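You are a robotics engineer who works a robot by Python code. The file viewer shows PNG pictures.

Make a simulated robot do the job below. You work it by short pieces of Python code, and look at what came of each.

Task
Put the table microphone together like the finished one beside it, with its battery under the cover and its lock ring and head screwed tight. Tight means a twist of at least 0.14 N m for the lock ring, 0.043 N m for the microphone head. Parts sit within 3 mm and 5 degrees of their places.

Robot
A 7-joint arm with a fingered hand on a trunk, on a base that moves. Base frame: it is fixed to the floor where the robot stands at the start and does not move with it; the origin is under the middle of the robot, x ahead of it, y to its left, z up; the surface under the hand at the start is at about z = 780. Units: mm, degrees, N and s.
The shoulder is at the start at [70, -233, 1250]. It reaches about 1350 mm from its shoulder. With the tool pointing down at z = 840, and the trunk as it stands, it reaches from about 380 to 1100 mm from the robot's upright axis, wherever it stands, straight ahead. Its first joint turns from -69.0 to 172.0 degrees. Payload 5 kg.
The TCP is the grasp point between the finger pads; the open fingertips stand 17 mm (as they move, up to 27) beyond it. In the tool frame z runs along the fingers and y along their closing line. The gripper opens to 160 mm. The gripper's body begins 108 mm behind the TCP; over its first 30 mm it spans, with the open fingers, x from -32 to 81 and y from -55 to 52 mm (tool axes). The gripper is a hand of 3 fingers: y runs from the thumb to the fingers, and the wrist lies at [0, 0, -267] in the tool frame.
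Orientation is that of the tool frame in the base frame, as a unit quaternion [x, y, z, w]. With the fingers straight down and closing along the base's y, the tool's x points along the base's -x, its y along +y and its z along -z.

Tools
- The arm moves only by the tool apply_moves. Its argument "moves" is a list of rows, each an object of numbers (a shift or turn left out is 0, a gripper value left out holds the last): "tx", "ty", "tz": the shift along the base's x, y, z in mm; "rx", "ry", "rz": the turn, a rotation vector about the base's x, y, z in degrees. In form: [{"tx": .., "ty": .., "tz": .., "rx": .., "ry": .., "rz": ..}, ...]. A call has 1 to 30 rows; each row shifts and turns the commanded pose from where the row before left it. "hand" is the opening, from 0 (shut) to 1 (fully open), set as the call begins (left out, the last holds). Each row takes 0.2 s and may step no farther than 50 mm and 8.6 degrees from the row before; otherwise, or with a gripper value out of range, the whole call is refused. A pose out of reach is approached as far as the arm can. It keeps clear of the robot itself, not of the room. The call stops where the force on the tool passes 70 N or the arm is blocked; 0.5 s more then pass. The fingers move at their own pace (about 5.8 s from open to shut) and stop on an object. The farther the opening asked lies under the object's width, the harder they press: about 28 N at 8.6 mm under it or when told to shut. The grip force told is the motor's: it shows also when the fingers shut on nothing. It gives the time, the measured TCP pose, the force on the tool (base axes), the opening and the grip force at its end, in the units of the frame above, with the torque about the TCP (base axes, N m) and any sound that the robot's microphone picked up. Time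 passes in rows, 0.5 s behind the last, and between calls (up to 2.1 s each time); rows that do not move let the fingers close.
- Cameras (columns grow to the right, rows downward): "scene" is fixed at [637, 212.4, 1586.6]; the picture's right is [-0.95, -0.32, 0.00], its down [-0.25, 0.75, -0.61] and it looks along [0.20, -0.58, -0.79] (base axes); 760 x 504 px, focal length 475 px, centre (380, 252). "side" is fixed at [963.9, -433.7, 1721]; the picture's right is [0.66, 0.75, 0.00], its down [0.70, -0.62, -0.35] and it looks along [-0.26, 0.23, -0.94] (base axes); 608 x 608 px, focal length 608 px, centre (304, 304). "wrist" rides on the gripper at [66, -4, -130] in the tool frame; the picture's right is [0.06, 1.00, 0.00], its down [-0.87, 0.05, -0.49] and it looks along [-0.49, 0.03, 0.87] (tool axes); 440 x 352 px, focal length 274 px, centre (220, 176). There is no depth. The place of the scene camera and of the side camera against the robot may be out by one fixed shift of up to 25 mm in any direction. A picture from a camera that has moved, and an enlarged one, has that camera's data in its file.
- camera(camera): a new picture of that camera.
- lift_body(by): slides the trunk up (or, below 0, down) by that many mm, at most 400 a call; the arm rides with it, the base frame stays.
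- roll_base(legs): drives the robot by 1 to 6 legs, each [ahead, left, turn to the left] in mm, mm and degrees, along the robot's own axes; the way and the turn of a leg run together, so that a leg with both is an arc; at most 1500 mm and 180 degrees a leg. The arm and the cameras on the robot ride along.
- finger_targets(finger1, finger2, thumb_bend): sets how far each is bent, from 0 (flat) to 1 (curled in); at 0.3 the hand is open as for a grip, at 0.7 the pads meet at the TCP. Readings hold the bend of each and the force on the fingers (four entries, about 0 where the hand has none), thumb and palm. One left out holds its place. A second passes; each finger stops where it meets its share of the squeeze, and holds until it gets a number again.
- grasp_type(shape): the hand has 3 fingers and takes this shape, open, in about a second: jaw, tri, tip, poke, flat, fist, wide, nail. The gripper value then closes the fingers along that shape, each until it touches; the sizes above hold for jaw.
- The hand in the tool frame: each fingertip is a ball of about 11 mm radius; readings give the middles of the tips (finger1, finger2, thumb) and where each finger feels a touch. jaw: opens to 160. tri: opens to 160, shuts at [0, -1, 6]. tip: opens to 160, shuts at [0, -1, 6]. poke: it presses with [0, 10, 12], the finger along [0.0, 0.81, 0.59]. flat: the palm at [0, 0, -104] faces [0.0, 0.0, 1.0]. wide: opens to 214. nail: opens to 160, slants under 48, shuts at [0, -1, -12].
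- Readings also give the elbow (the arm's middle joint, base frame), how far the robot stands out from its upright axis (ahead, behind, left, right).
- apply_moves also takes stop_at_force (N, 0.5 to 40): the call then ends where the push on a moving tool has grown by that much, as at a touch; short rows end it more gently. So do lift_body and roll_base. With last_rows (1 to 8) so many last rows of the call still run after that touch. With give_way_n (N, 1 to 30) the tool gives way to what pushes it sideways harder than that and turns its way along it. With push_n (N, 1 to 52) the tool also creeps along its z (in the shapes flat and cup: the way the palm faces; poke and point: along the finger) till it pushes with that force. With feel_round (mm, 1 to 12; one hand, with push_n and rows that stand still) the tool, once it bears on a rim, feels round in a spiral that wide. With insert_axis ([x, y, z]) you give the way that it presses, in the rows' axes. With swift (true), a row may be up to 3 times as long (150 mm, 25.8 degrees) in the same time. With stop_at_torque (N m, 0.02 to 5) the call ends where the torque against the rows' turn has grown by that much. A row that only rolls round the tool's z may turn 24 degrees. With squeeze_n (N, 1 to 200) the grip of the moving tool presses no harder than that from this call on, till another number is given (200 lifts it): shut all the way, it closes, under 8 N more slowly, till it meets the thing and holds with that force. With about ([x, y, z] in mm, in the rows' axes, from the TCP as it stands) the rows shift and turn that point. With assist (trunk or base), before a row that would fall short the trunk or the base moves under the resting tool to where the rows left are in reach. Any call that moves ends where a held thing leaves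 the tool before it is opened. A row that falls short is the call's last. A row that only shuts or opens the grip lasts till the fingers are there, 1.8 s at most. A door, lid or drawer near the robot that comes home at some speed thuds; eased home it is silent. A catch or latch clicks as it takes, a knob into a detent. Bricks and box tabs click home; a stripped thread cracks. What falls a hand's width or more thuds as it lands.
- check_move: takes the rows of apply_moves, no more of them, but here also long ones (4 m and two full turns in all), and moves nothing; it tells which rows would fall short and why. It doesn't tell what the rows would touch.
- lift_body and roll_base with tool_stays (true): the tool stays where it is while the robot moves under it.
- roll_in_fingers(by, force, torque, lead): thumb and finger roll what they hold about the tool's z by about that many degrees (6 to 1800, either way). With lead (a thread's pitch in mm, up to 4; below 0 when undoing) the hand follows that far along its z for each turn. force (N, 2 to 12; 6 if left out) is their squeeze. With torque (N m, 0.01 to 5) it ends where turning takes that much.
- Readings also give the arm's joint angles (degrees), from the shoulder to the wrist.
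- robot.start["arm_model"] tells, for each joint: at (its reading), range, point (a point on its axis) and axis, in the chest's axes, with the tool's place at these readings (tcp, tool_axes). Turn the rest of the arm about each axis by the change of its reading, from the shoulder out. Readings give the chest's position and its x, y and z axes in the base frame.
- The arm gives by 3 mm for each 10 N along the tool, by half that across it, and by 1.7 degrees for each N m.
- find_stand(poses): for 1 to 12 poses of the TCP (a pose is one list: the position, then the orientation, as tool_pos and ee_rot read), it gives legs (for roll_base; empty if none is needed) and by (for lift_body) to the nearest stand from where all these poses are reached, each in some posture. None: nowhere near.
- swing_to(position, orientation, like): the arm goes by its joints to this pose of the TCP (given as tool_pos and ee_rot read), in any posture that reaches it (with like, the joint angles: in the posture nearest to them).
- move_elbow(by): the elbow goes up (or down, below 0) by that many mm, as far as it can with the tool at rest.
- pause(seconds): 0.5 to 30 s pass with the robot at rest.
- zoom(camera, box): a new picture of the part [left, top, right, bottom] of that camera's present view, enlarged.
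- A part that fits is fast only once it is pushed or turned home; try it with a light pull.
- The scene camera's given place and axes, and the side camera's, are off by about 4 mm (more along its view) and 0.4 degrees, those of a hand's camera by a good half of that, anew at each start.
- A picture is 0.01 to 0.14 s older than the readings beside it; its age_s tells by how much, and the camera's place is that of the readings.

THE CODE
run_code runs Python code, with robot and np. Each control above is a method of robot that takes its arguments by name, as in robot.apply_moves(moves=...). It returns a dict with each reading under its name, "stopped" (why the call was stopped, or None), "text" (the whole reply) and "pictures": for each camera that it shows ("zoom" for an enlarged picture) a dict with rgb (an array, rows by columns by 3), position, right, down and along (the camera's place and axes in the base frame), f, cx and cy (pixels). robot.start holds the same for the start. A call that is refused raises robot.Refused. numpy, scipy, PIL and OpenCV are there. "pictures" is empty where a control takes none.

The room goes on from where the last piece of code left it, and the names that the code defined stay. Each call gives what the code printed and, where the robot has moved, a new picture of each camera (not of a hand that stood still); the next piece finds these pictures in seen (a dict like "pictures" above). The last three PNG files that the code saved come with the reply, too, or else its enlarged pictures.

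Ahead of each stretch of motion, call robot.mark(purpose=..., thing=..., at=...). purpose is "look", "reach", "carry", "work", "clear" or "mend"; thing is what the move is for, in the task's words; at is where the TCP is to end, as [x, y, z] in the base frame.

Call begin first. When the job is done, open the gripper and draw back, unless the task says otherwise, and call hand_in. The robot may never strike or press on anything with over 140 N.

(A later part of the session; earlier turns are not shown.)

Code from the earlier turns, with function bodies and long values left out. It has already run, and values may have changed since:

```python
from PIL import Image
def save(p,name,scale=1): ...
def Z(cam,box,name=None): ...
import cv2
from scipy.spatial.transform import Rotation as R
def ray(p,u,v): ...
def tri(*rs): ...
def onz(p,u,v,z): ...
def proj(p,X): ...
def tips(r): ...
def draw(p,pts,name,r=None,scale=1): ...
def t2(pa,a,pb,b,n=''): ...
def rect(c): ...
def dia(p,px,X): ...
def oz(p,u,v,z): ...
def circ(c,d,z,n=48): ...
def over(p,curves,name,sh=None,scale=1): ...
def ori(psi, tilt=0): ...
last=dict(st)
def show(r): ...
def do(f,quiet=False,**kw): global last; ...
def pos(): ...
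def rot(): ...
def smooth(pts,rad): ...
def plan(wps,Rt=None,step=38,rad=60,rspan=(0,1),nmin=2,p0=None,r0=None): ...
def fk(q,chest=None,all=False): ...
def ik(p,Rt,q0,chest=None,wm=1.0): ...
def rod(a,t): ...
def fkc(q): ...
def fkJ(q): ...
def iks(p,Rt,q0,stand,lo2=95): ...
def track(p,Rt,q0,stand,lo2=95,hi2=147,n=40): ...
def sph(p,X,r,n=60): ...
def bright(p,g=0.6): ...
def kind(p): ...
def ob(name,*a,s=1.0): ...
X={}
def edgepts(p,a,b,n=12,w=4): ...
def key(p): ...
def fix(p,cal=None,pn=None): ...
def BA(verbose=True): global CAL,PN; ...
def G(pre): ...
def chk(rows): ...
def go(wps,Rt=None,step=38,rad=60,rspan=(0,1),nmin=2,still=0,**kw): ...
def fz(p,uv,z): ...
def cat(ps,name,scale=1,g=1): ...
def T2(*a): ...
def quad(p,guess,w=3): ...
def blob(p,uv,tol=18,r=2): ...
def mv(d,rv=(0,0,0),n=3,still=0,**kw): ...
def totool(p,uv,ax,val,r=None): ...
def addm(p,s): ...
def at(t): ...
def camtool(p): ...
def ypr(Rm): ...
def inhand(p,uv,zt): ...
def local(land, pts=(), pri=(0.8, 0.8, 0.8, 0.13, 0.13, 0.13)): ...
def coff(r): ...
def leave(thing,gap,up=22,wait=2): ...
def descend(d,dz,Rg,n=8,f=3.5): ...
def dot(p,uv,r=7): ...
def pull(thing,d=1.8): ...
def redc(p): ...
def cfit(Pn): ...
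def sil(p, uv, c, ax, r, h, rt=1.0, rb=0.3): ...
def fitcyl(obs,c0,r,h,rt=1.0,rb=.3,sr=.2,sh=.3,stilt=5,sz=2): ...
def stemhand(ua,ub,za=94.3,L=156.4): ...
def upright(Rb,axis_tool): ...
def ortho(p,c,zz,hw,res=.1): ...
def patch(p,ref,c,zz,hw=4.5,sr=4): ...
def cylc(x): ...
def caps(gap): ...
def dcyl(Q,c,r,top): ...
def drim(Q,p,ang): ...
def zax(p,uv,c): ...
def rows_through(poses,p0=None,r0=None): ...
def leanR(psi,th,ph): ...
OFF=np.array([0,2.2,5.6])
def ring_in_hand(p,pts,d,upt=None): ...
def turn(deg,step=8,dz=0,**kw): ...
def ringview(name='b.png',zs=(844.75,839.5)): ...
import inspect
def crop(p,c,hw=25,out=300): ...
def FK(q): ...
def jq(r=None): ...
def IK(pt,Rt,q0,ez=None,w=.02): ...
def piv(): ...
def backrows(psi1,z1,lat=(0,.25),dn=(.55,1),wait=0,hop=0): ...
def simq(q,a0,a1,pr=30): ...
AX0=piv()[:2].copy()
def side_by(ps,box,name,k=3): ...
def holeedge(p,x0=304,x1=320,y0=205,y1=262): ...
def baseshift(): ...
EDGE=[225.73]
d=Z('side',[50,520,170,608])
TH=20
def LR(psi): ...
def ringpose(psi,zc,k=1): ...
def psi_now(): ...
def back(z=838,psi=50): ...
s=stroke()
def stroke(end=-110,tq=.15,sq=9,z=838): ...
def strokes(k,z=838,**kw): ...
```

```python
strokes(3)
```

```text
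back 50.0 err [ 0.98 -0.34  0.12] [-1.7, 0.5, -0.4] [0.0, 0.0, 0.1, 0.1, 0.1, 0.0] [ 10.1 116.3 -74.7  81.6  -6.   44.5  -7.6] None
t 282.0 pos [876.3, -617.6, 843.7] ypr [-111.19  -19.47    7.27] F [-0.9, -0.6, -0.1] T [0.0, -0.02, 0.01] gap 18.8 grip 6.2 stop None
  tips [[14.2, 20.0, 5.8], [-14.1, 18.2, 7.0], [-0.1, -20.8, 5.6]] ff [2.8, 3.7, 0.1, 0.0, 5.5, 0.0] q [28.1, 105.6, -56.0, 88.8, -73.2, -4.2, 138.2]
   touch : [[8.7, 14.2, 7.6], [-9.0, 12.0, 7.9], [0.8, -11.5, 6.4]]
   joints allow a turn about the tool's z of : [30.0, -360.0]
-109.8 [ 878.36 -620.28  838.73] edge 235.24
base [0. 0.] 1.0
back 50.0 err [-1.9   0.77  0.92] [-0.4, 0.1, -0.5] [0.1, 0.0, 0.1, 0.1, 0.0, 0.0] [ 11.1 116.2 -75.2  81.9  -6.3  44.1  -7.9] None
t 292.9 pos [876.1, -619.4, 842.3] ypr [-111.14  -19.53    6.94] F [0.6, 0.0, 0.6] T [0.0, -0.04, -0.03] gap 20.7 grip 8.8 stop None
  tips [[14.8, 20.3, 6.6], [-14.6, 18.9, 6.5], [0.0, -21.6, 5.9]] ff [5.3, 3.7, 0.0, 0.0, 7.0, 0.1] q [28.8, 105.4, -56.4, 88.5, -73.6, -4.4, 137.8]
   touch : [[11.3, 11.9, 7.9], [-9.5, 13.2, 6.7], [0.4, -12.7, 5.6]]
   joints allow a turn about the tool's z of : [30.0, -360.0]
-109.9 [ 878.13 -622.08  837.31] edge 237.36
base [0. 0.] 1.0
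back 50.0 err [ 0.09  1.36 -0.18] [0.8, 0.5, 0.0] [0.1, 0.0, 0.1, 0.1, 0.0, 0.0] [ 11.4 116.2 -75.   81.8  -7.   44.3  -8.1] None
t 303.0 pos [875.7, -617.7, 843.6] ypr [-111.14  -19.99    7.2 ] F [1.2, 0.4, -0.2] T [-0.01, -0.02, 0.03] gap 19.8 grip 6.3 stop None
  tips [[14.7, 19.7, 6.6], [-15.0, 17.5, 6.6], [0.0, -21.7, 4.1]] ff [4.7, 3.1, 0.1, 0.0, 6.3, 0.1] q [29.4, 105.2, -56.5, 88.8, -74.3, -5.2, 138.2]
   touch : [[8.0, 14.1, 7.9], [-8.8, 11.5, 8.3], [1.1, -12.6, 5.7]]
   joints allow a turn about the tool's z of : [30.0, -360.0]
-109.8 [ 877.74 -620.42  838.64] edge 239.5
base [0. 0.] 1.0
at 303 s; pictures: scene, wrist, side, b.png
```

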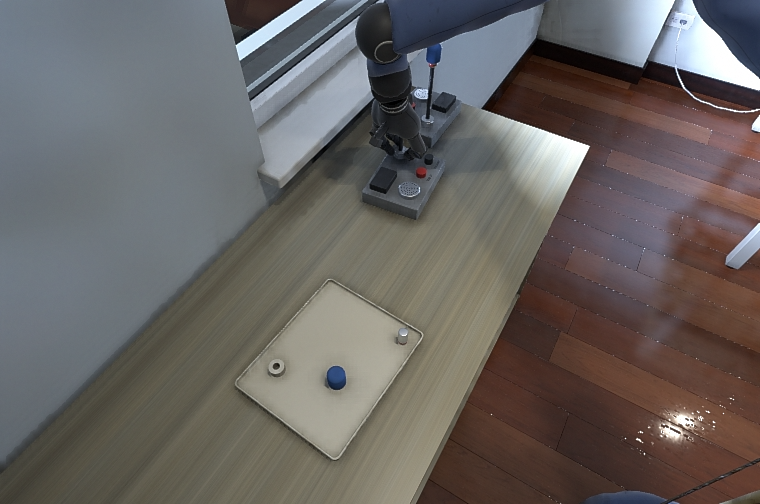

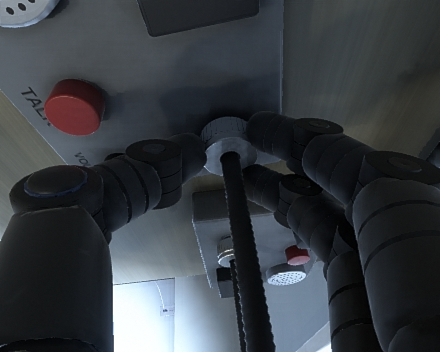

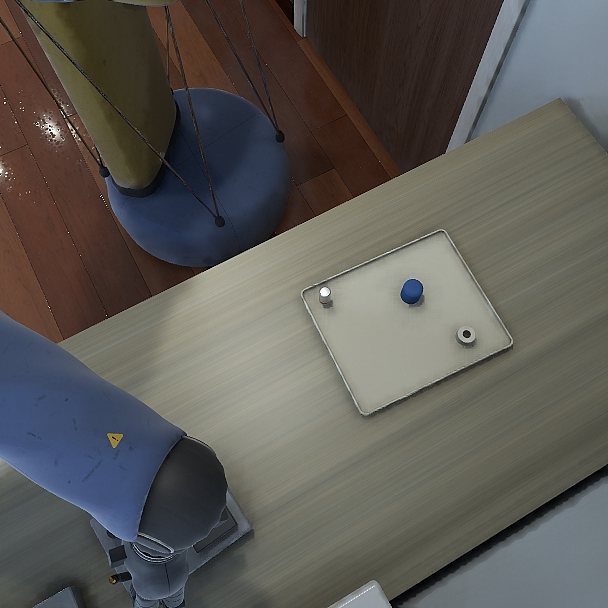

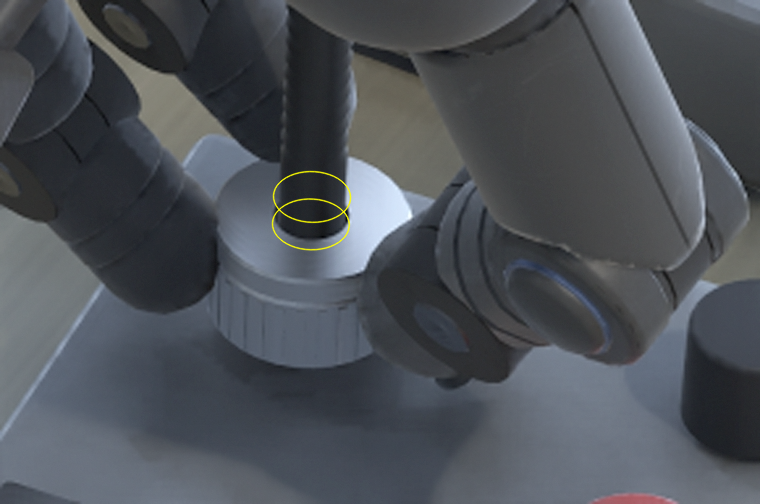

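```python
strokes(2,z=837.5,sq=10)
```

```text
back 49.8 err [0.6  1.15 0.31] [0.8, -0.3, 0.0] [0.0, 0.0, 0.0, 0.1, 0.1, 0.0] [ 11.7 116.1 -74.9  81.8  -7.8  44.   -8.3] None
t 311.5 pos [875.6, -622.8, 842.8] ypr [ -7.76 -20.24   6.87] F [-0.5, 0.7, -0.4] T [0.01, 0.01, 0.1] gap 19.8 grip 9.7 stop stopped in row 11: the torque grew by the amount asked; the commanded pose is now the measured one
  tips [[14.6, 17.4, 5.1], [-15.0, 20.2, 6.1], [-0.2, -21.1, 4.3]] ff [6.7, 5.8, 0.1, 0.1, 7.3, 0.0] q [28.1, 119.8, -80.1, 96.4, -18.4, 14.0, 40.0]
   touch : [[8.7, 11.6, 7.8], [-9.7, 14.3, 8.3], [0.0, -12.5, 4.9]]
   joints allow a turn about the tool's z of : [150.0, -250.0]
   stopped in row 11 : the torque grew by the amount asked; the commanded pose is now the measured one
-6.6 [ 877.8  -620.22  837.83] edge 240.14
base [0. 0.] 1.0
halt
at 312 s; pictures: scene, wrist, side, b.png
```

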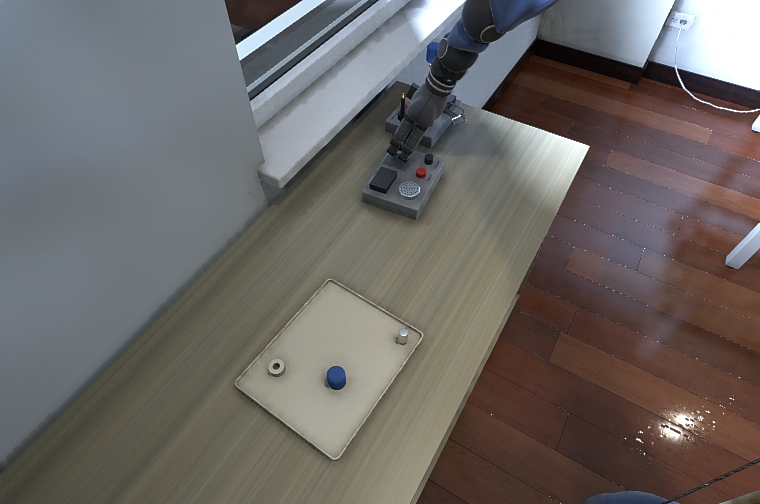

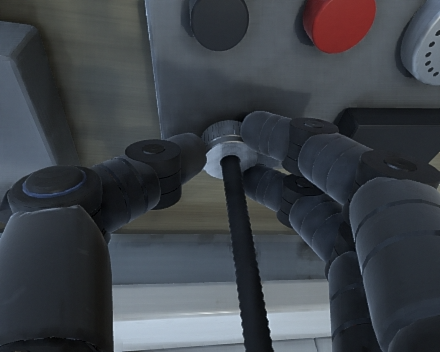

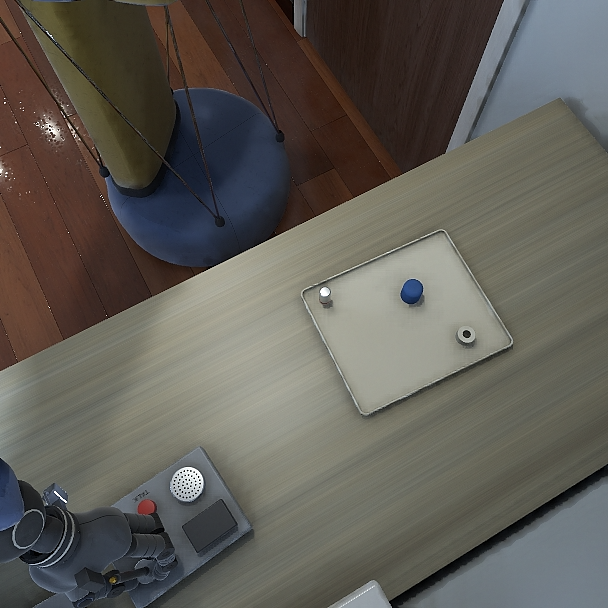

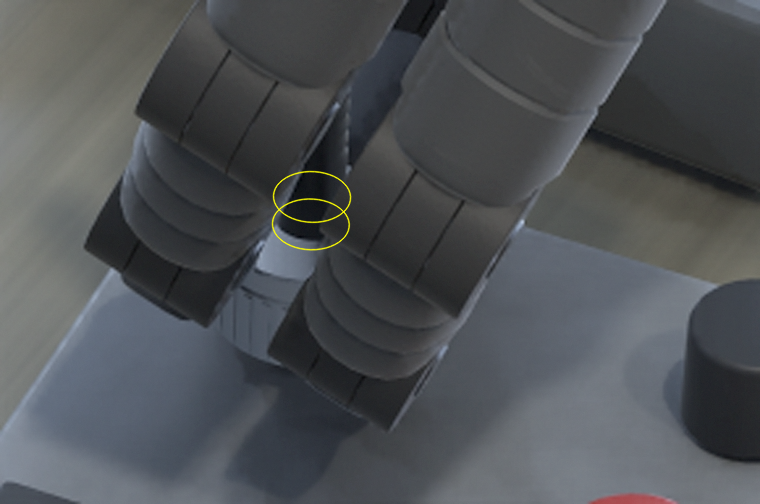

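```python
r=do(robot.pause,seconds=.6);print(r['text'][:330])
T=[]
for i in range(12):
    z=robot.zoom(camera='wrist',box=[190,110,270,180])
    if 'torque' in z: T.append(z['torque'])
print(z.keys(),T,z.get('time_s'))
wt0=z['pictures']['zoom'];save(bright(wt0,.55),'a.png')
```

```text
t 312.1 pos [875.6, -622.8, 842.8] ypr [ -7.66 -20.24   6.97] F [-1.4, 0.2, -0.4] T [0.01, -0.04, 0.07] gap 19.8 grip 10.5 stop None
  tips [[14.6, 17.4, 5.1], [-15.0, 20.2, 6.1], [-0.2, -21.1, 4.3]] ff [6.6, 5.9, 0.1, 0.1, 7.6, 0.0] q [28.1, 119.8, -80.1, 96.4, -18.4, 14.0, 39.9]
   mean force : [-0.77, 1.03, 0.08]
   touch : [[9.0, 12.3, 8.7], [-9.4, 13.8, 7.0], [1.5, -11.3, 5.3]]
time_s: 312.1
tool_pos: [875.6, -622.8, 842.8]
ee_rot: [0.055, 0.981, 0.048, 0.179]
wrist_force: [-1.4, 0.2, -0.4]
mean force: [-0.77, 1.03, 0.08]
torque: [0.01, -0.04, 0.07]
finger_gap: 19.8
finger_force: 10.5
shape: jaw
bend: [0.67, 0.65, 0.65]
finger forces: [6.6, 5.9, 0.1, 0.1, 7.6, 0.0]
fingertips: [[14.6, 17.4, 5.1], [-15.
dict_keys(['stopped', 'text', '5.03 times; it has an f, cx and cy of its own', 'pictures']) [] None
at 312 s; pictures: scene, wrist, side, a.png
```

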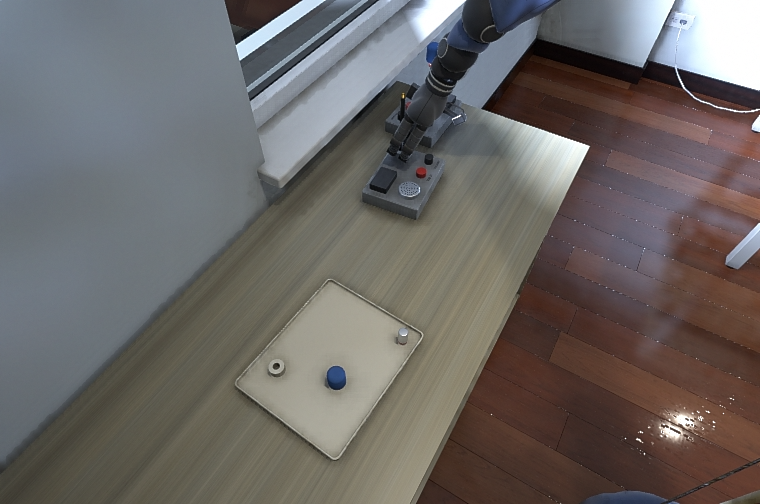

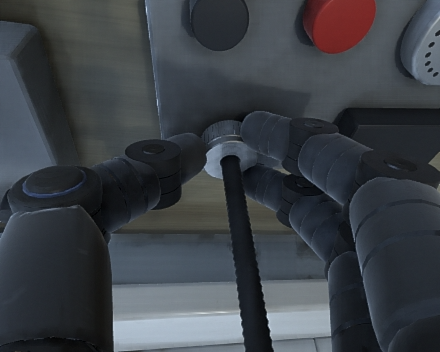

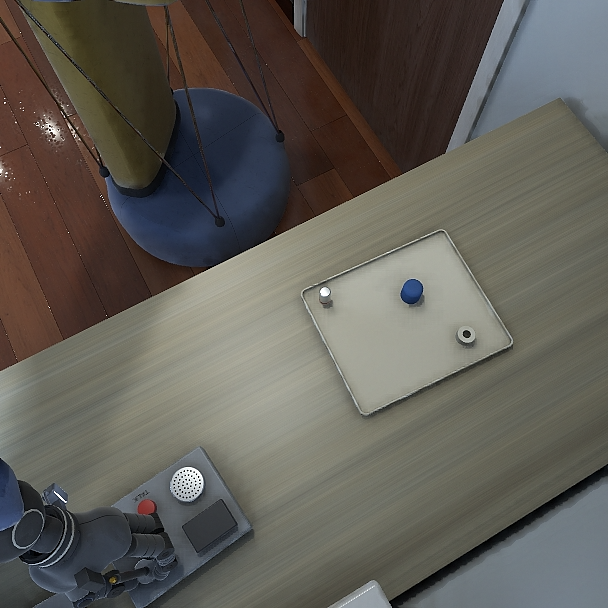

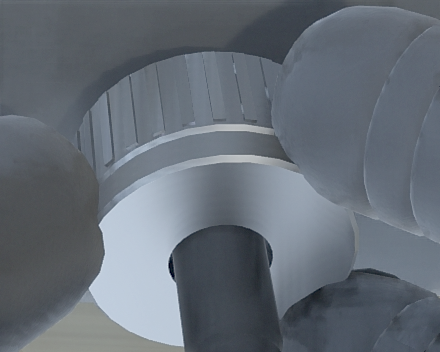

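```python
robot.mark(purpose='work',thing='lock ring',at=[float(v) for v in pos()])
ab=rot().apply(OFF)
r=do(robot.apply_moves,moves=[dict(tz=0)]+[dict(rz=-1.5)]*16,about=[float(a) for a in ab],hand=9/160,squeeze_n=15,give_way_n=3,stop_at_torque=.135)
print(psi_now(),piv(),baseshift(),r.get('sound'))
wt1=Z('wrist',[190,110,270,180]);cat([wt0,wt1],'a.png',g=.55,scale=1.5)
```

```text
t 314.2 pos [875.2, -622.4, 842.9] ypr [-13.19 -19.96   7.25] F [0.0, -0.7, -0.2] T [0.01, -0.03, 0.16] gap 19.8 grip 15.3 stop stopped in row 6: the torque grew by the amount asked; the commanded pose is now the measured one
  tips [[15.3, 15.7, 4.1], [-14.6, 18.6, 6.2], [-0.2, -21.1, 4.3]] ff [9.6, 7.2, 0.0, 0.1, 12.7, 0.0] q [28.8, 119.9, -79.8, 97.3, -20.0, 11.6, 44.9]
   touch : [[9.5, 12.2, 9.1], [-10.8, 14.5, 8.1], [2.5, -11.7, 4.7]]
   joints allow a turn about the tool's z of : [140.0, -260.0]
   stopped in row 6 : the torque grew by the amount asked; the commanded pose is now the measured one
-11.8512079647869 [ 877.61 -620.    837.94] (array([0., 0.]), 1.0) None
at 314 s; pictures: scene, wrist, side, a.png
```

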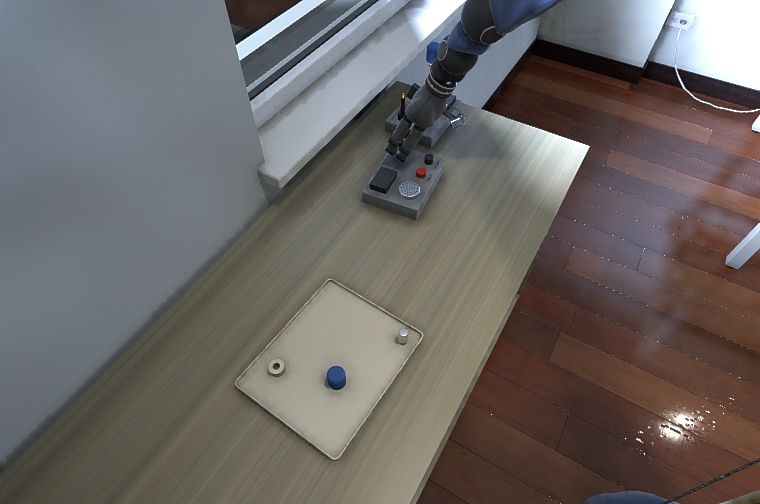

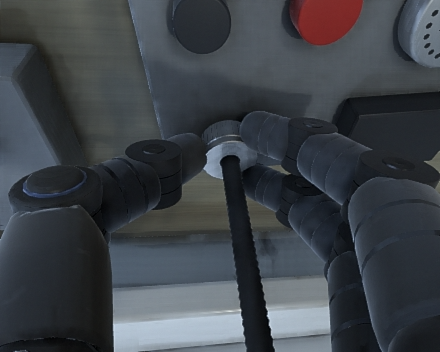

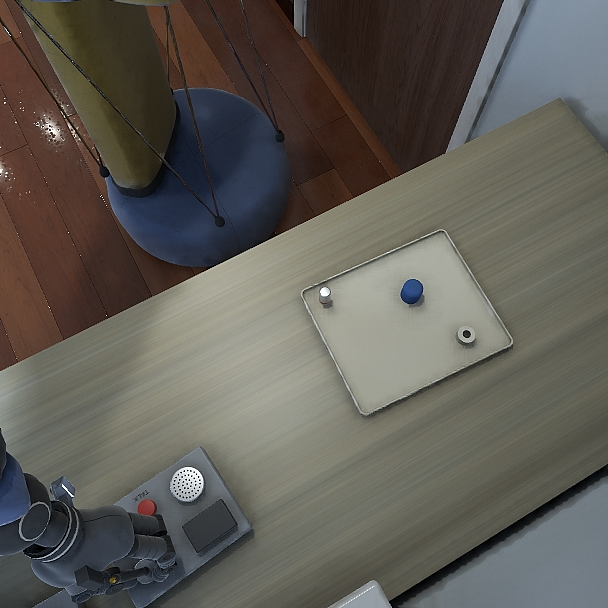

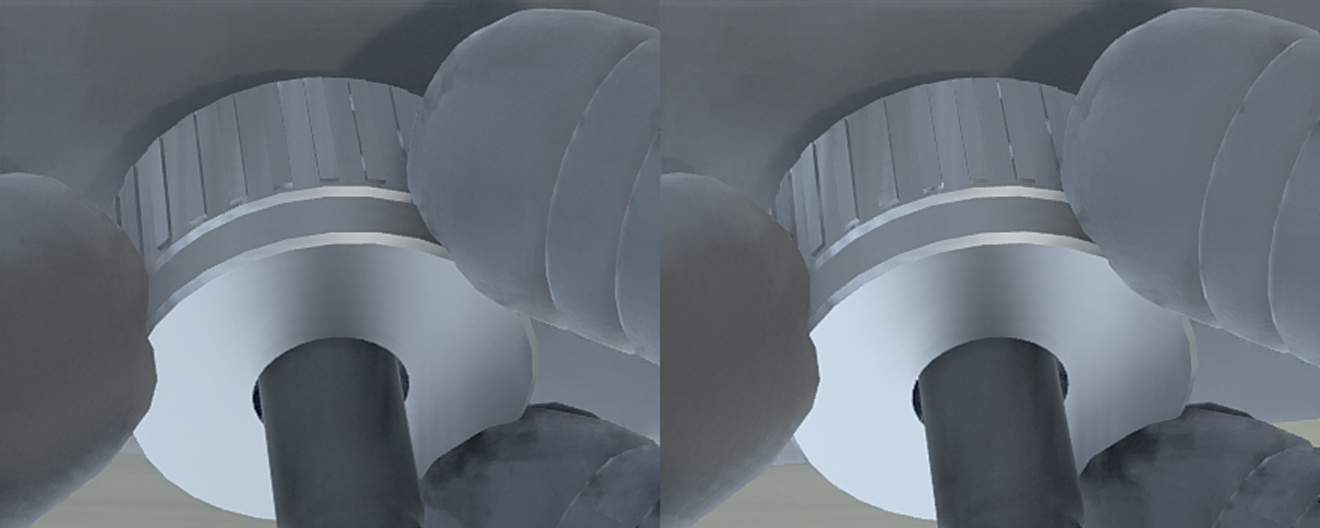

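```python
hs=Z('scene',[384,322,422,350]);hd=Z('side',[308,280,344,316]);fs=Z('scene',[312,360,360,394]);fd=Z('side',[392,272,432,312])
save(bright(hs,.8),'a.png');save(bright(hd,.9),'b.png')
Image.fromarray(np.hstack([bright(fs,.7)['rgb'],cv2.resize(bright(fd,.7)['rgb'],(504,504))])).save('c.png')
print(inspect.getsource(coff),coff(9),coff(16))
```

```text
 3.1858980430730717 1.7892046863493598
at 314 s; pictures: a.png, b.png, c.png
```

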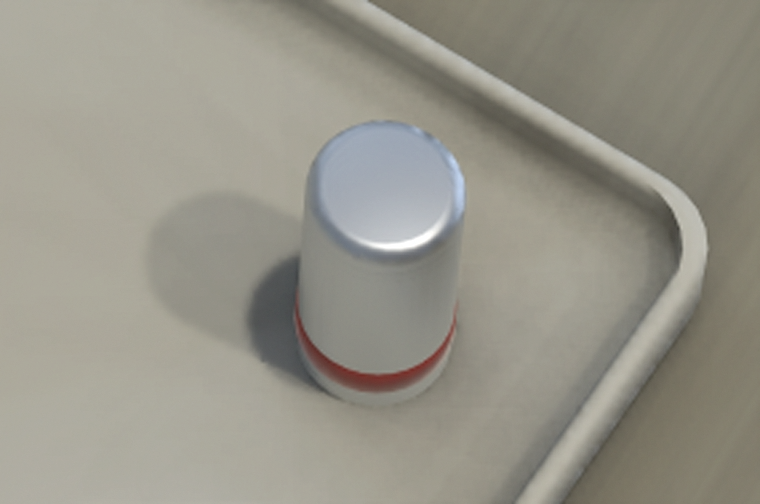

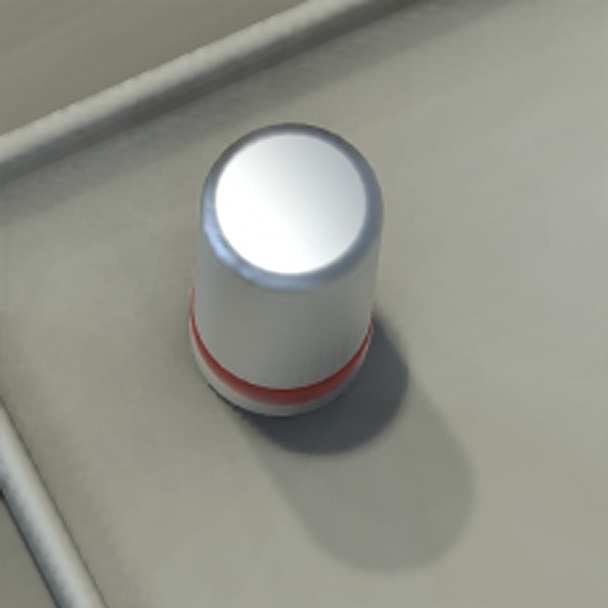

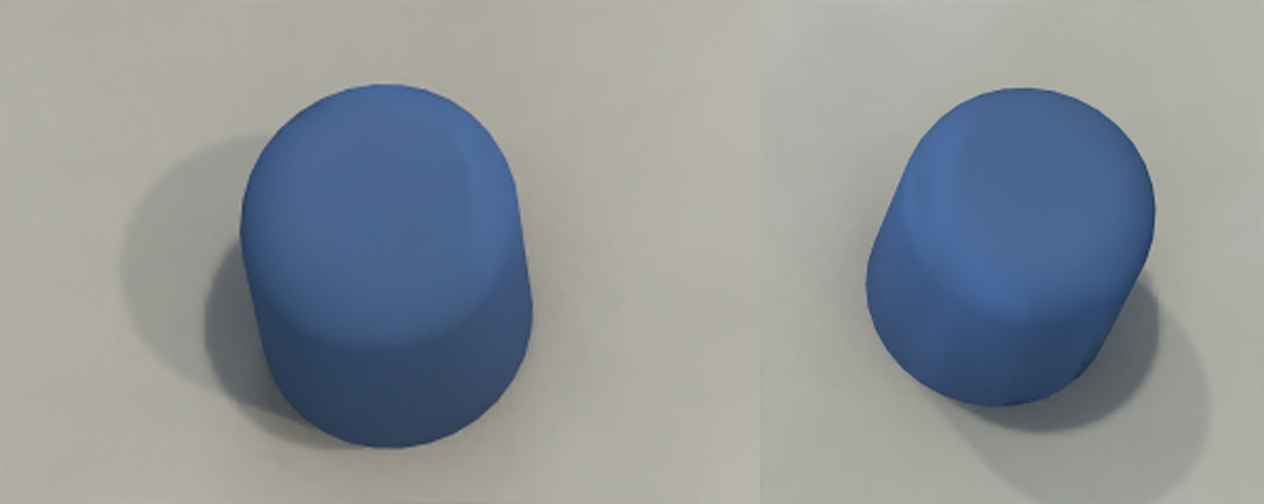

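```python
X['head']=T2(hs,(385,186),hd,(290,203))
hx=fitcyl([(hs,[(385,120),(306,190),(301,260),(465,200),(460,280),(374,405),(300,355),(445,365),(325,147),(445,148)]),(hd,[(293,124),(201,205),(195,265),(383,215),(376,285),(280,415),(200,370),(355,380),(228,148),(358,148)])],[736,-176.8,783.5],9,36,rt=2)
k=608/504
fx=fitcyl([(fs,[(385,84),(240,225),(252,305),(514,180),(532,305),(390,449),(290,405),(495,405),(285,122),(470,115)]),(fd,[((u-760)*k,v*k) for u,v in [(1022,87),(1155,205),(866,285),(997,406),(1120,313),(890,205),(935,122),(1115,122),(900,368),(1075,380)]])],[821,-65.8,783.5],16,37,rt=7,sr=2,sh=5)
Rg=ori(70);ph=np.r_[X['head'][:2],850]-Rg.apply([0,3.7,0]);a=np.radians(psi_now()+180);u=np.array([np.cos(a),np.sin(a),0])
print(ph,u)
rows=plan([pos()+u*15+[0,0,25],pos()+u*85+[0,0,65],ph+[0,-60,70],ph],Rg,rad=45,rspan=(.18,.9));chk(rows);print(len(rows));print(np.cumsum([[r_[k_] for k_ in ('tx','ty','tz','rz')] for r_ in rows],0)+np.r_[pos(),0])
```

```text
[ 735.35 -176.4   819.12] [0.18, 0.18]
bottom [ 735.41 -176.42  783.02] lean x,y [-0.14  0.33] d 18.07 h 36.11 res [ 0.18 -0.09 -0.03 -0.14  0.18  0.02  0.06 -0.05 -0.1  -0.08 -0.08 -0.06  0.08 -0.1   0.04 -0.09  0.09  0.11 -0.05  0.14]
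bottom [821.3  -65.41 782.47] lean x,y [-0.08  0.26] d 32.11 h 35.76 res [ 0.01 -0.01  0.23 -0.09 -0.2  -0.03  0.1   0.    0.21 -0.19  0.05 -0.24  0.07 -0.17 -0.07  0.11  0.11 -0.02  0.23 -0.14]
[ 738.83 -177.66  850.  ] [-0.98  0.21  0.  ]
18
[[ 871.61 -621.65  849.01    0.  ]
 [ 858.74 -618.95  865.67    0.  ]
 [ 829.96 -612.91  885.7     0.  ]
 [ 801.99 -598.99  901.64    0.  ]
 [ 786.96 -568.16  908.95    7.15]
 [ 781.59 -532.97  910.27   14.35]
 [ 776.49 -497.73  911.43   21.55]
 [ 771.39 -462.49  912.59   28.75]
 [ 766.28 -427.25  913.75   35.96]
 [ 761.18 -392.01  914.91   43.16]
 [ 756.08 -356.77  916.08   50.36]
 [ 750.97 -321.53  917.24   57.57]
 [ 745.87 -286.29  918.4    64.77]
 [ 741.39 -251.32  914.72   71.97]
 [ 739.08 -220.38  897.75   79.18]
 [ 738.83 -196.21  871.64   80.91]
 [ 738.83 -182.3   855.41   80.91]
 [ 738.83 -177.66  850.     80.91]]
at 314 s; pictures: scene, wrist, side
```

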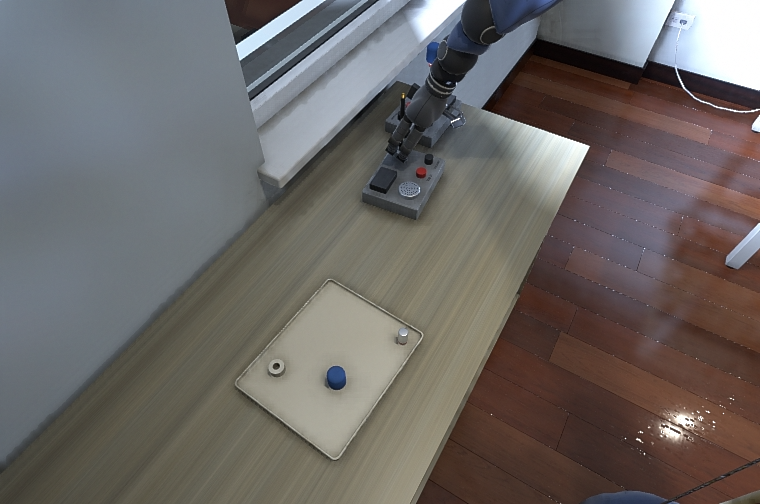

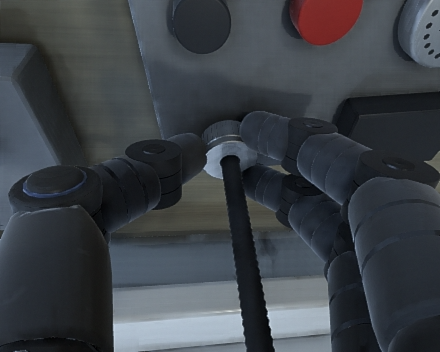

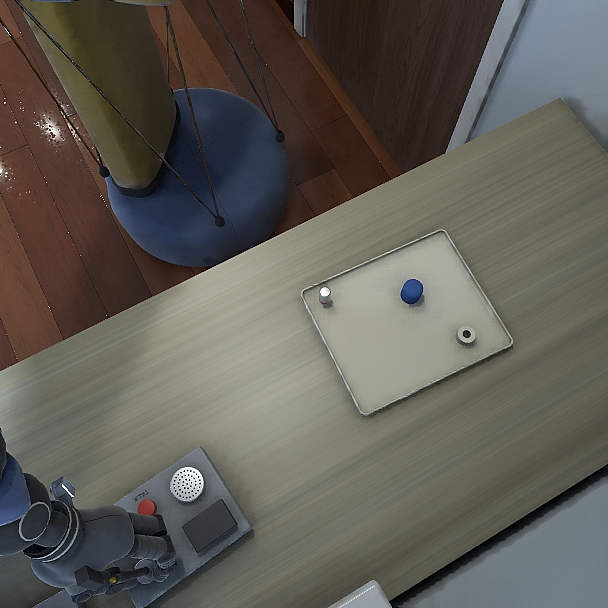

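```python
robot.mark(purpose='clear',thing='lock ring',at=[float(v) for v in pos()+[0,0,14]])
do(robot.apply_moves,quiet=True,moves=[dict(tz=0),dict(tz=0),dict(tz=4),dict(tz=10)],hand=32/160)
ph=np.r_[X['head'][:2],848]-Rg.apply([0,3.7,0])
robot.mark(purpose='reach',thing='microphone head',at=[float(v) for v in ph])
r=go([pos()+u*15+[0,0,15],pos()+u*85+[0,0,50],ph+[0,-35,62],ph],Rg,rad=45,rspan=(.18,.9))
w=Z('wrist',[150,60,300,180]);F=fix(w);over(F,[circ(X['head'],18,819.1),circ(X['head'],18,783.3)],'a.png',sh=np.zeros(3),scale=2)
sR=Z('scene',[360,60,480,222],'b.png')
```

```text
t 320.4 pos [741.1, -176.5, 849.1] ypr [70.05  0.03  0.16] F [0.9, 0.6, 0.5] T [0.0, -0.01, -0.01] gap 32.4 grip 0.1 stop None
  tips [[14.8, 26.6, 6.0], [-14.8, 25.5, 7.1], [0.2, -28.0, 5.0]] ff [0.1, 0.0, 0.1, 0.0, 0.0, 0.0] q [-18.7, 121.8, -14.6, 125.9, -44.7, 5.8, 7.1]
   joints allow a turn about the tool's z of : [170.0, -180.0]
at 320 s; pictures: scene, wrist, side, a.png, b.png
```

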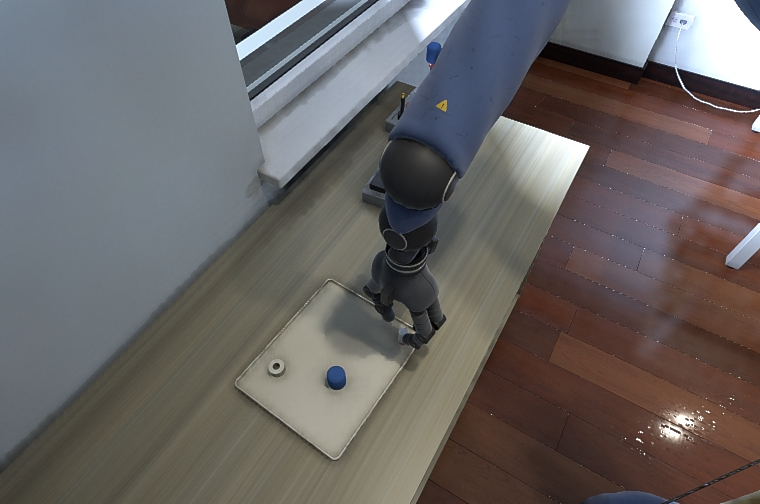

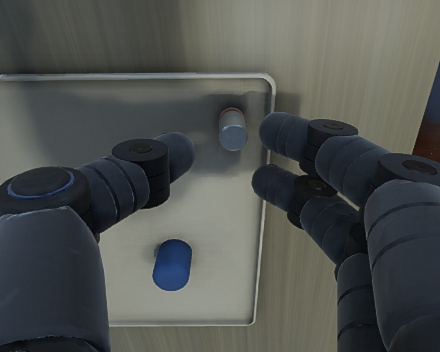

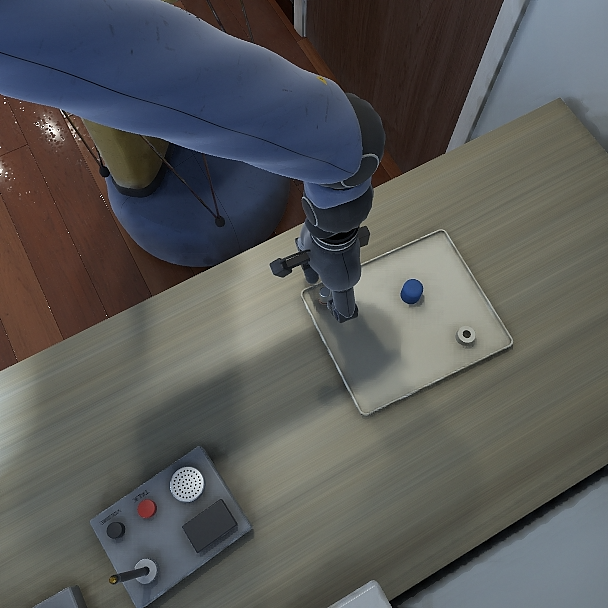

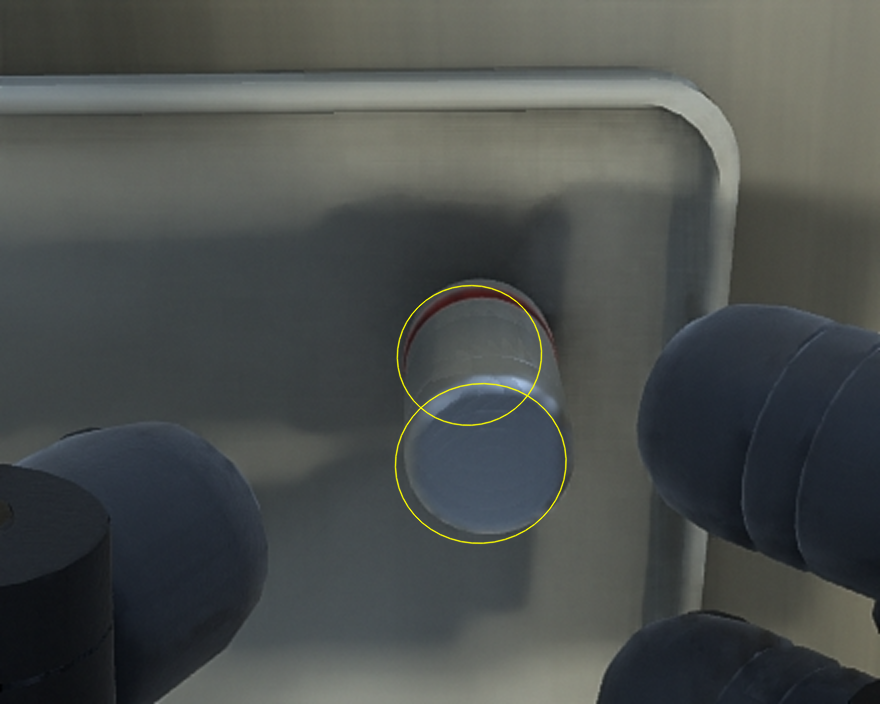

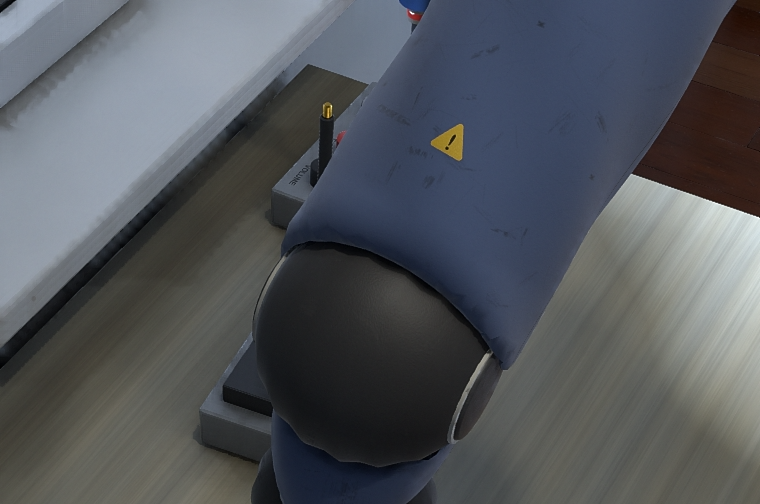

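```python
ts=Z('scene',[388,84,418,110]);td=Z('side',[98,564,130,596])
Image.fromarray(np.hstack([bright(ts,.7)['rgb'],bright(td,.7)['rgb'][:504]])).save('b.png')
hc=fz(w,(244.5,228.5),818.2);print(hc)
pg=np.r_[hc[:2],815.8]-Rg.apply([0,3.7,0])
r=go([np.r_[pg[:2],834],pg],Rg,step=12,rad=8)
w=Z('wrist',[170,100,300,220]);save(bright(w,.7),'a.png');print(pos()-pg)
```

```text
[ 734.33 -176.73  818.2 ]
t 321.8 pos [737.4, -178.0, 816.0] ypr [70.05  0.03  0.16] F [0.8, 0.2, 0.4] T [0.0, -0.02, -0.04] gap 32.4 grip 0.1 stop None
  tips [[14.8, 26.6, 6.0], [-14.8, 25.5, 7.1], [0.2, -28.0, 5.0]] ff [0.0, 0.1, 0.1, 0.0, 0.0, 0.0] q [-22.9, 119.9, -13.4, 125.3, -43.4, 2.6, 6.8]
   joints allow a turn about the tool's z of : [170.0, -180.0]
[-0.41 -0.01  0.2 ]
at 322 s; pictures: scene, wrist, side, b.png, a.png
```

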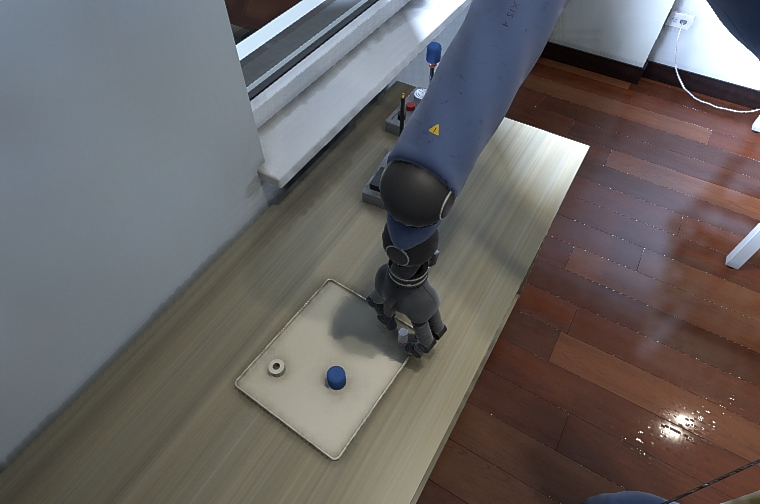

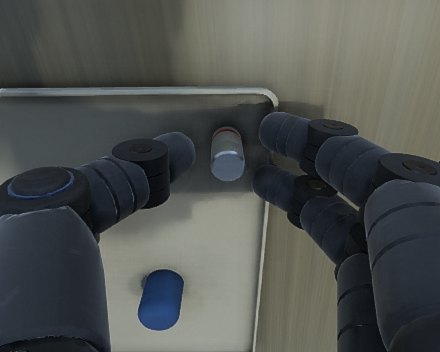

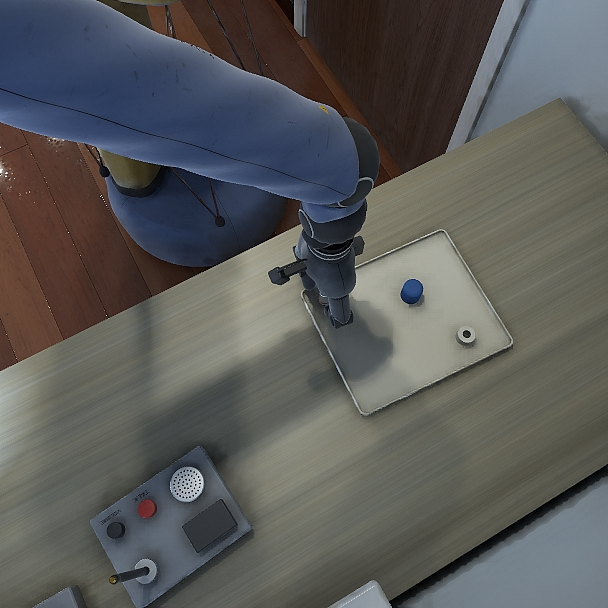

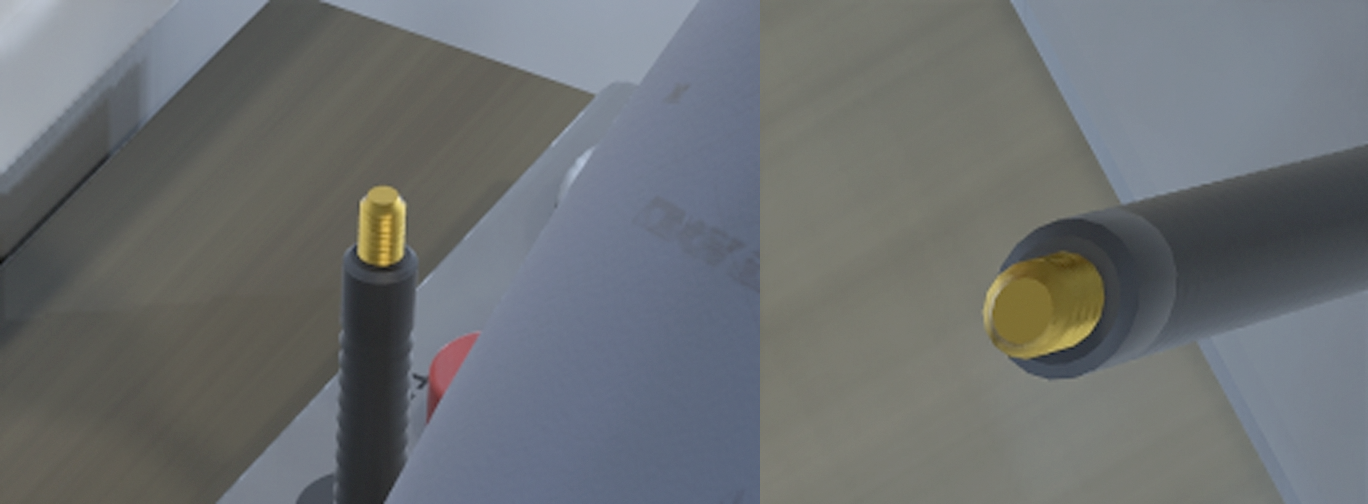

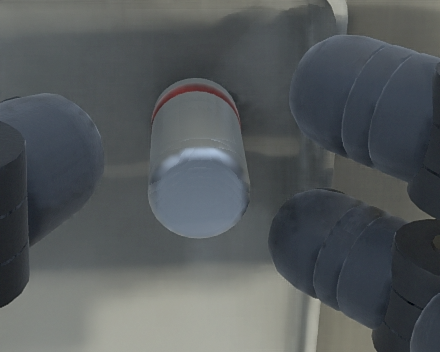

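```python
X_top=T2(ts,(383,196),td,(262,311))
print([inhand(w,(199,194),z_) for z_ in (-1.5,-2.5,-3.5)])
HW=[(197,238),(148,192),(250,195),(151,135),(244,140),(195,78),(165,90),(226,90),(160,225),(237,226)]
hx=fitcyl([(w,HW)],[734.3,-176.7,782.3],9.03,36.1,rt=2,stilt=.3,sz=.7);print(rot().inv().apply(hx[:3]-pos()))
```

```text
[ 878.56 -621.06  993.18] [0.13, 0.13]
[array([-2.51,  0.97, -1.5 ]), array([-1.99,  0.9 , -2.5 ]), array([-1.47,  0.84, -3.5 ])]
bottom [ 736.77 -175.62  782.66] lean x,y [0.16 0.16] d 18.52 h 36.22 res [-0.23 -0.12 -0.23  0.02  0.18  0.04  0.03 -0.04  0.21  0.22]
[-2.04  1.31 33.35]
at 322 s; pictures: none, as the robot has not moved
```

```python
d=rot().apply([-1.9,-2.7,0]);d[2]=0
r=do(robot.apply_moves,moves=[dict(tx=float(d[0]),ty=float(d[1])),dict(tz=0)],hand=19/160,squeeze_n=5)
w=Z('wrist',[190,115,280,195]);save(bright(w,.7),'a.png')
def toolcirc(c,d,z): return pos()+rot().apply(circ(c,d,z))
over(bright(fix(w),.7),[toolcirc((0,4),15,-2.8),toolcirc((0,4),18,33.3)],'a.png',sh=np.zeros(3),scale=2)
```

```text
t 322.7 pos [737.8, -176.5, 814.3] ypr [70.05 -0.07  0.09] F [-0.1, -0.5, 0.1] T [0.03, -0.01, 0.01] gap 22.3 grip 1.6 stop None
  tips [[15.5, 21.1, 6.5], [-15.0, 20.5, 5.7], [0.1, -22.4, 4.2]] ff [0.0, 0.0, 0.0, 0.0, 0.0, 0.1] q [-23.2, 119.9, -13.1, 124.9, -43.4, 2.8, 6.6]
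   joints allow a turn about the tool's z of : [170.0, -180.0]
at 323 s; pictures: scene, wrist, side, a.png
```

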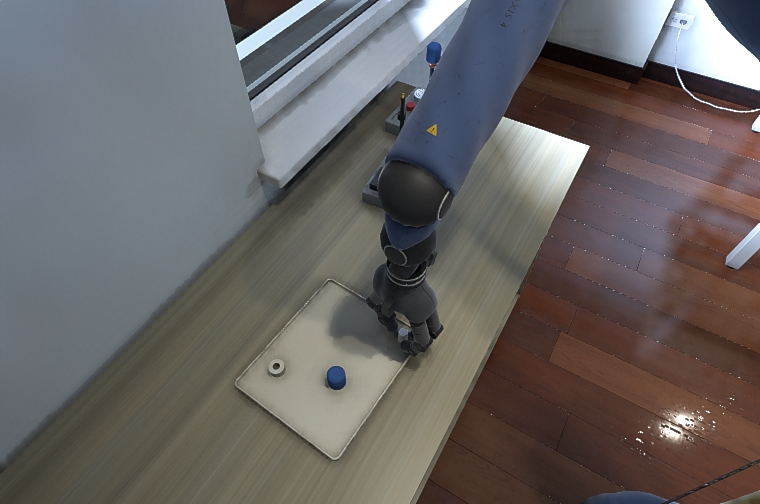

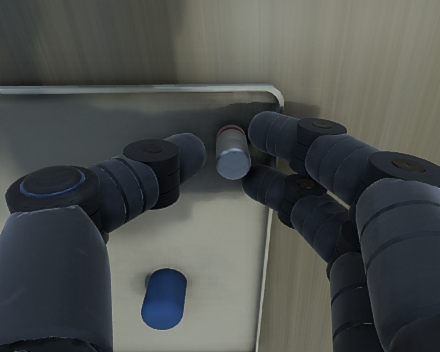

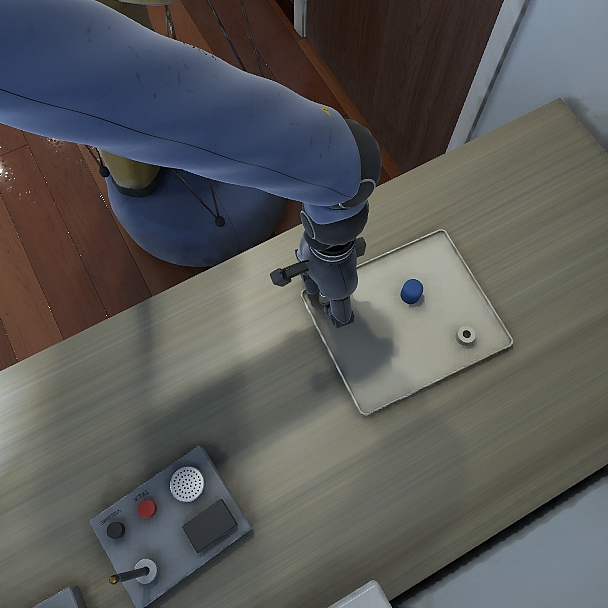

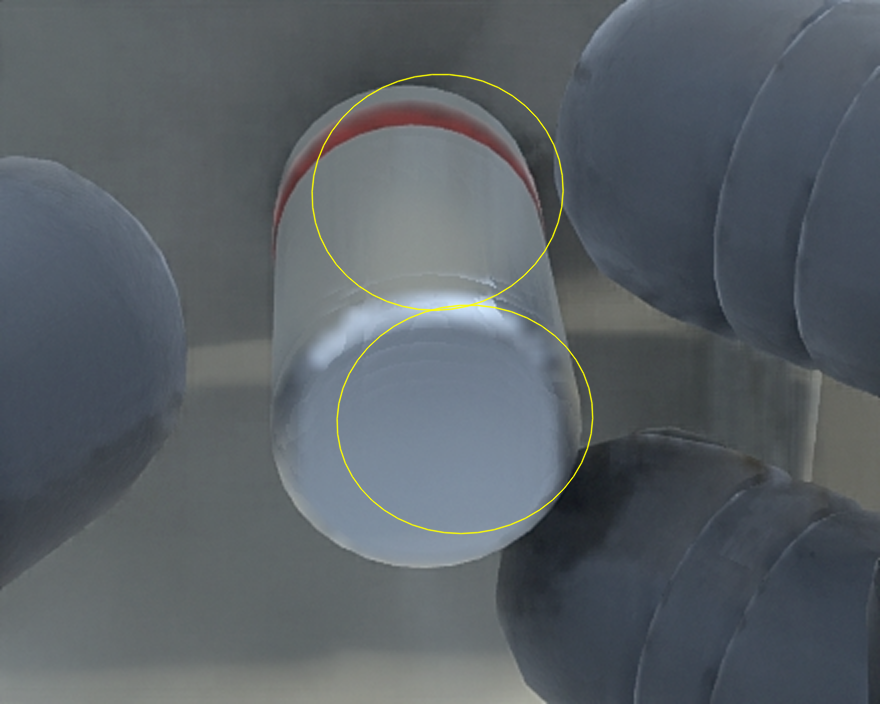

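```python
print([inhand(w,(213.5,216),z_) for z_ in (-2.5,-3.5)], camtool(w)[0],pos())
def toolcam(p):
    pt,Rt=camtool(p);F=fix(p,pn={});q=dict(F);Ri=Rt.inv();q['position']=Ri.apply(F['position']-pt)
    for k_ in ('right','down','along'): q[k_]=Ri.apply(F[k_])
    return q
w=Z('wrist',[190,115,280,195]);print(camtool(w)[0])
over(bright(toolcam(w),.7),[circ((0,4),15,-2.8),circ((0,4),18,33.3)],'a.png',sh=np.zeros(3),scale=2)
```

```text
[array([-0.61,  3.74, -2.5 ]), array([-0.1 ,  3.66, -3.5 ])] [ 739.63 -177.09  814.81] [ 737.8 -176.5  814.3]
[ 739.63 -177.09  814.81]
at 323 s; pictures: a.png
```

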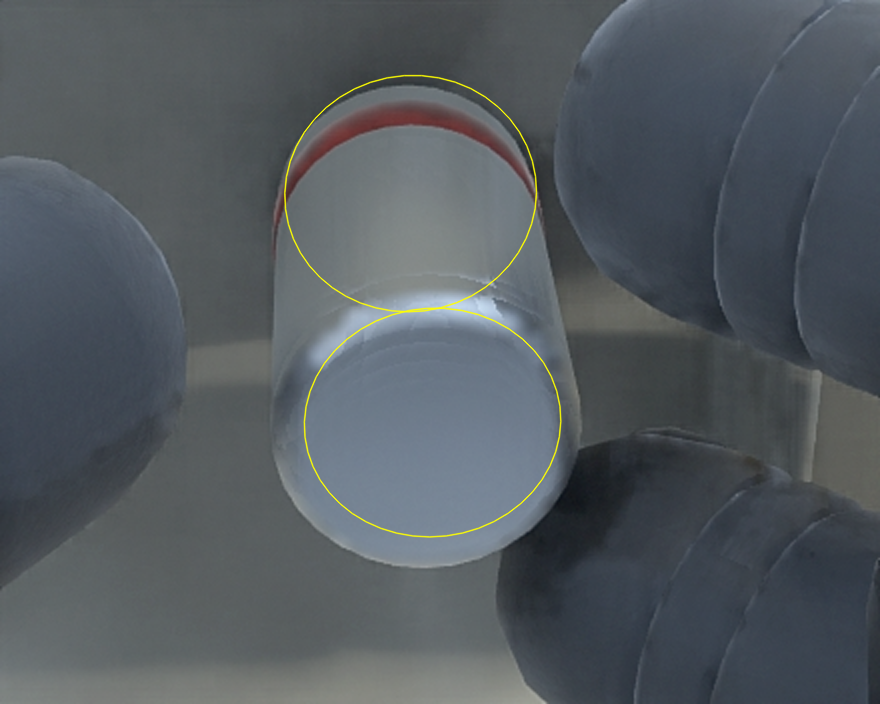

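```python
r=do(robot.apply_moves,moves=[dict(tz=0)]*5,hand=0,squeeze_n=5)
w=Z('wrist',[190,115,280,195])
over(bright(toolcam(w),.7),[circ((-.4,3.7),15,-2.8),circ((-.4,3.7),18,33.3)],'a.png',sh=np.zeros(3),scale=2)
```

```text
t 324.6 pos [737.8, -176.5, 814.2] ypr [70.05 -0.07  0.09] F [-1.2, 0.8, 0.3] T [0.01, -0.01, 0.03] gap 5.5 grip 5.0 stop None
  tips [[15.1, 13.5, 6.2], [-15.0, 12.7, 6.8], [-0.2, -15.6, 5.7]] ff [1.9, 3.3, 0.0, 0.0, 5.3, 0.0] q [-23.2, 119.9, -13.1, 124.9, -43.4, 2.8, 6.6]
   mean force : [0.05, 0.01, 0.29]
   touch : [[8.2, 8.3, 6.3], [-8.2, 8.9, 7.3], [0.4, -4.7, 4.5]]
   joints allow a turn about the tool's z of : [170.0, -180.0]
at 325 s; pictures: scene, wrist, side, a.png
```

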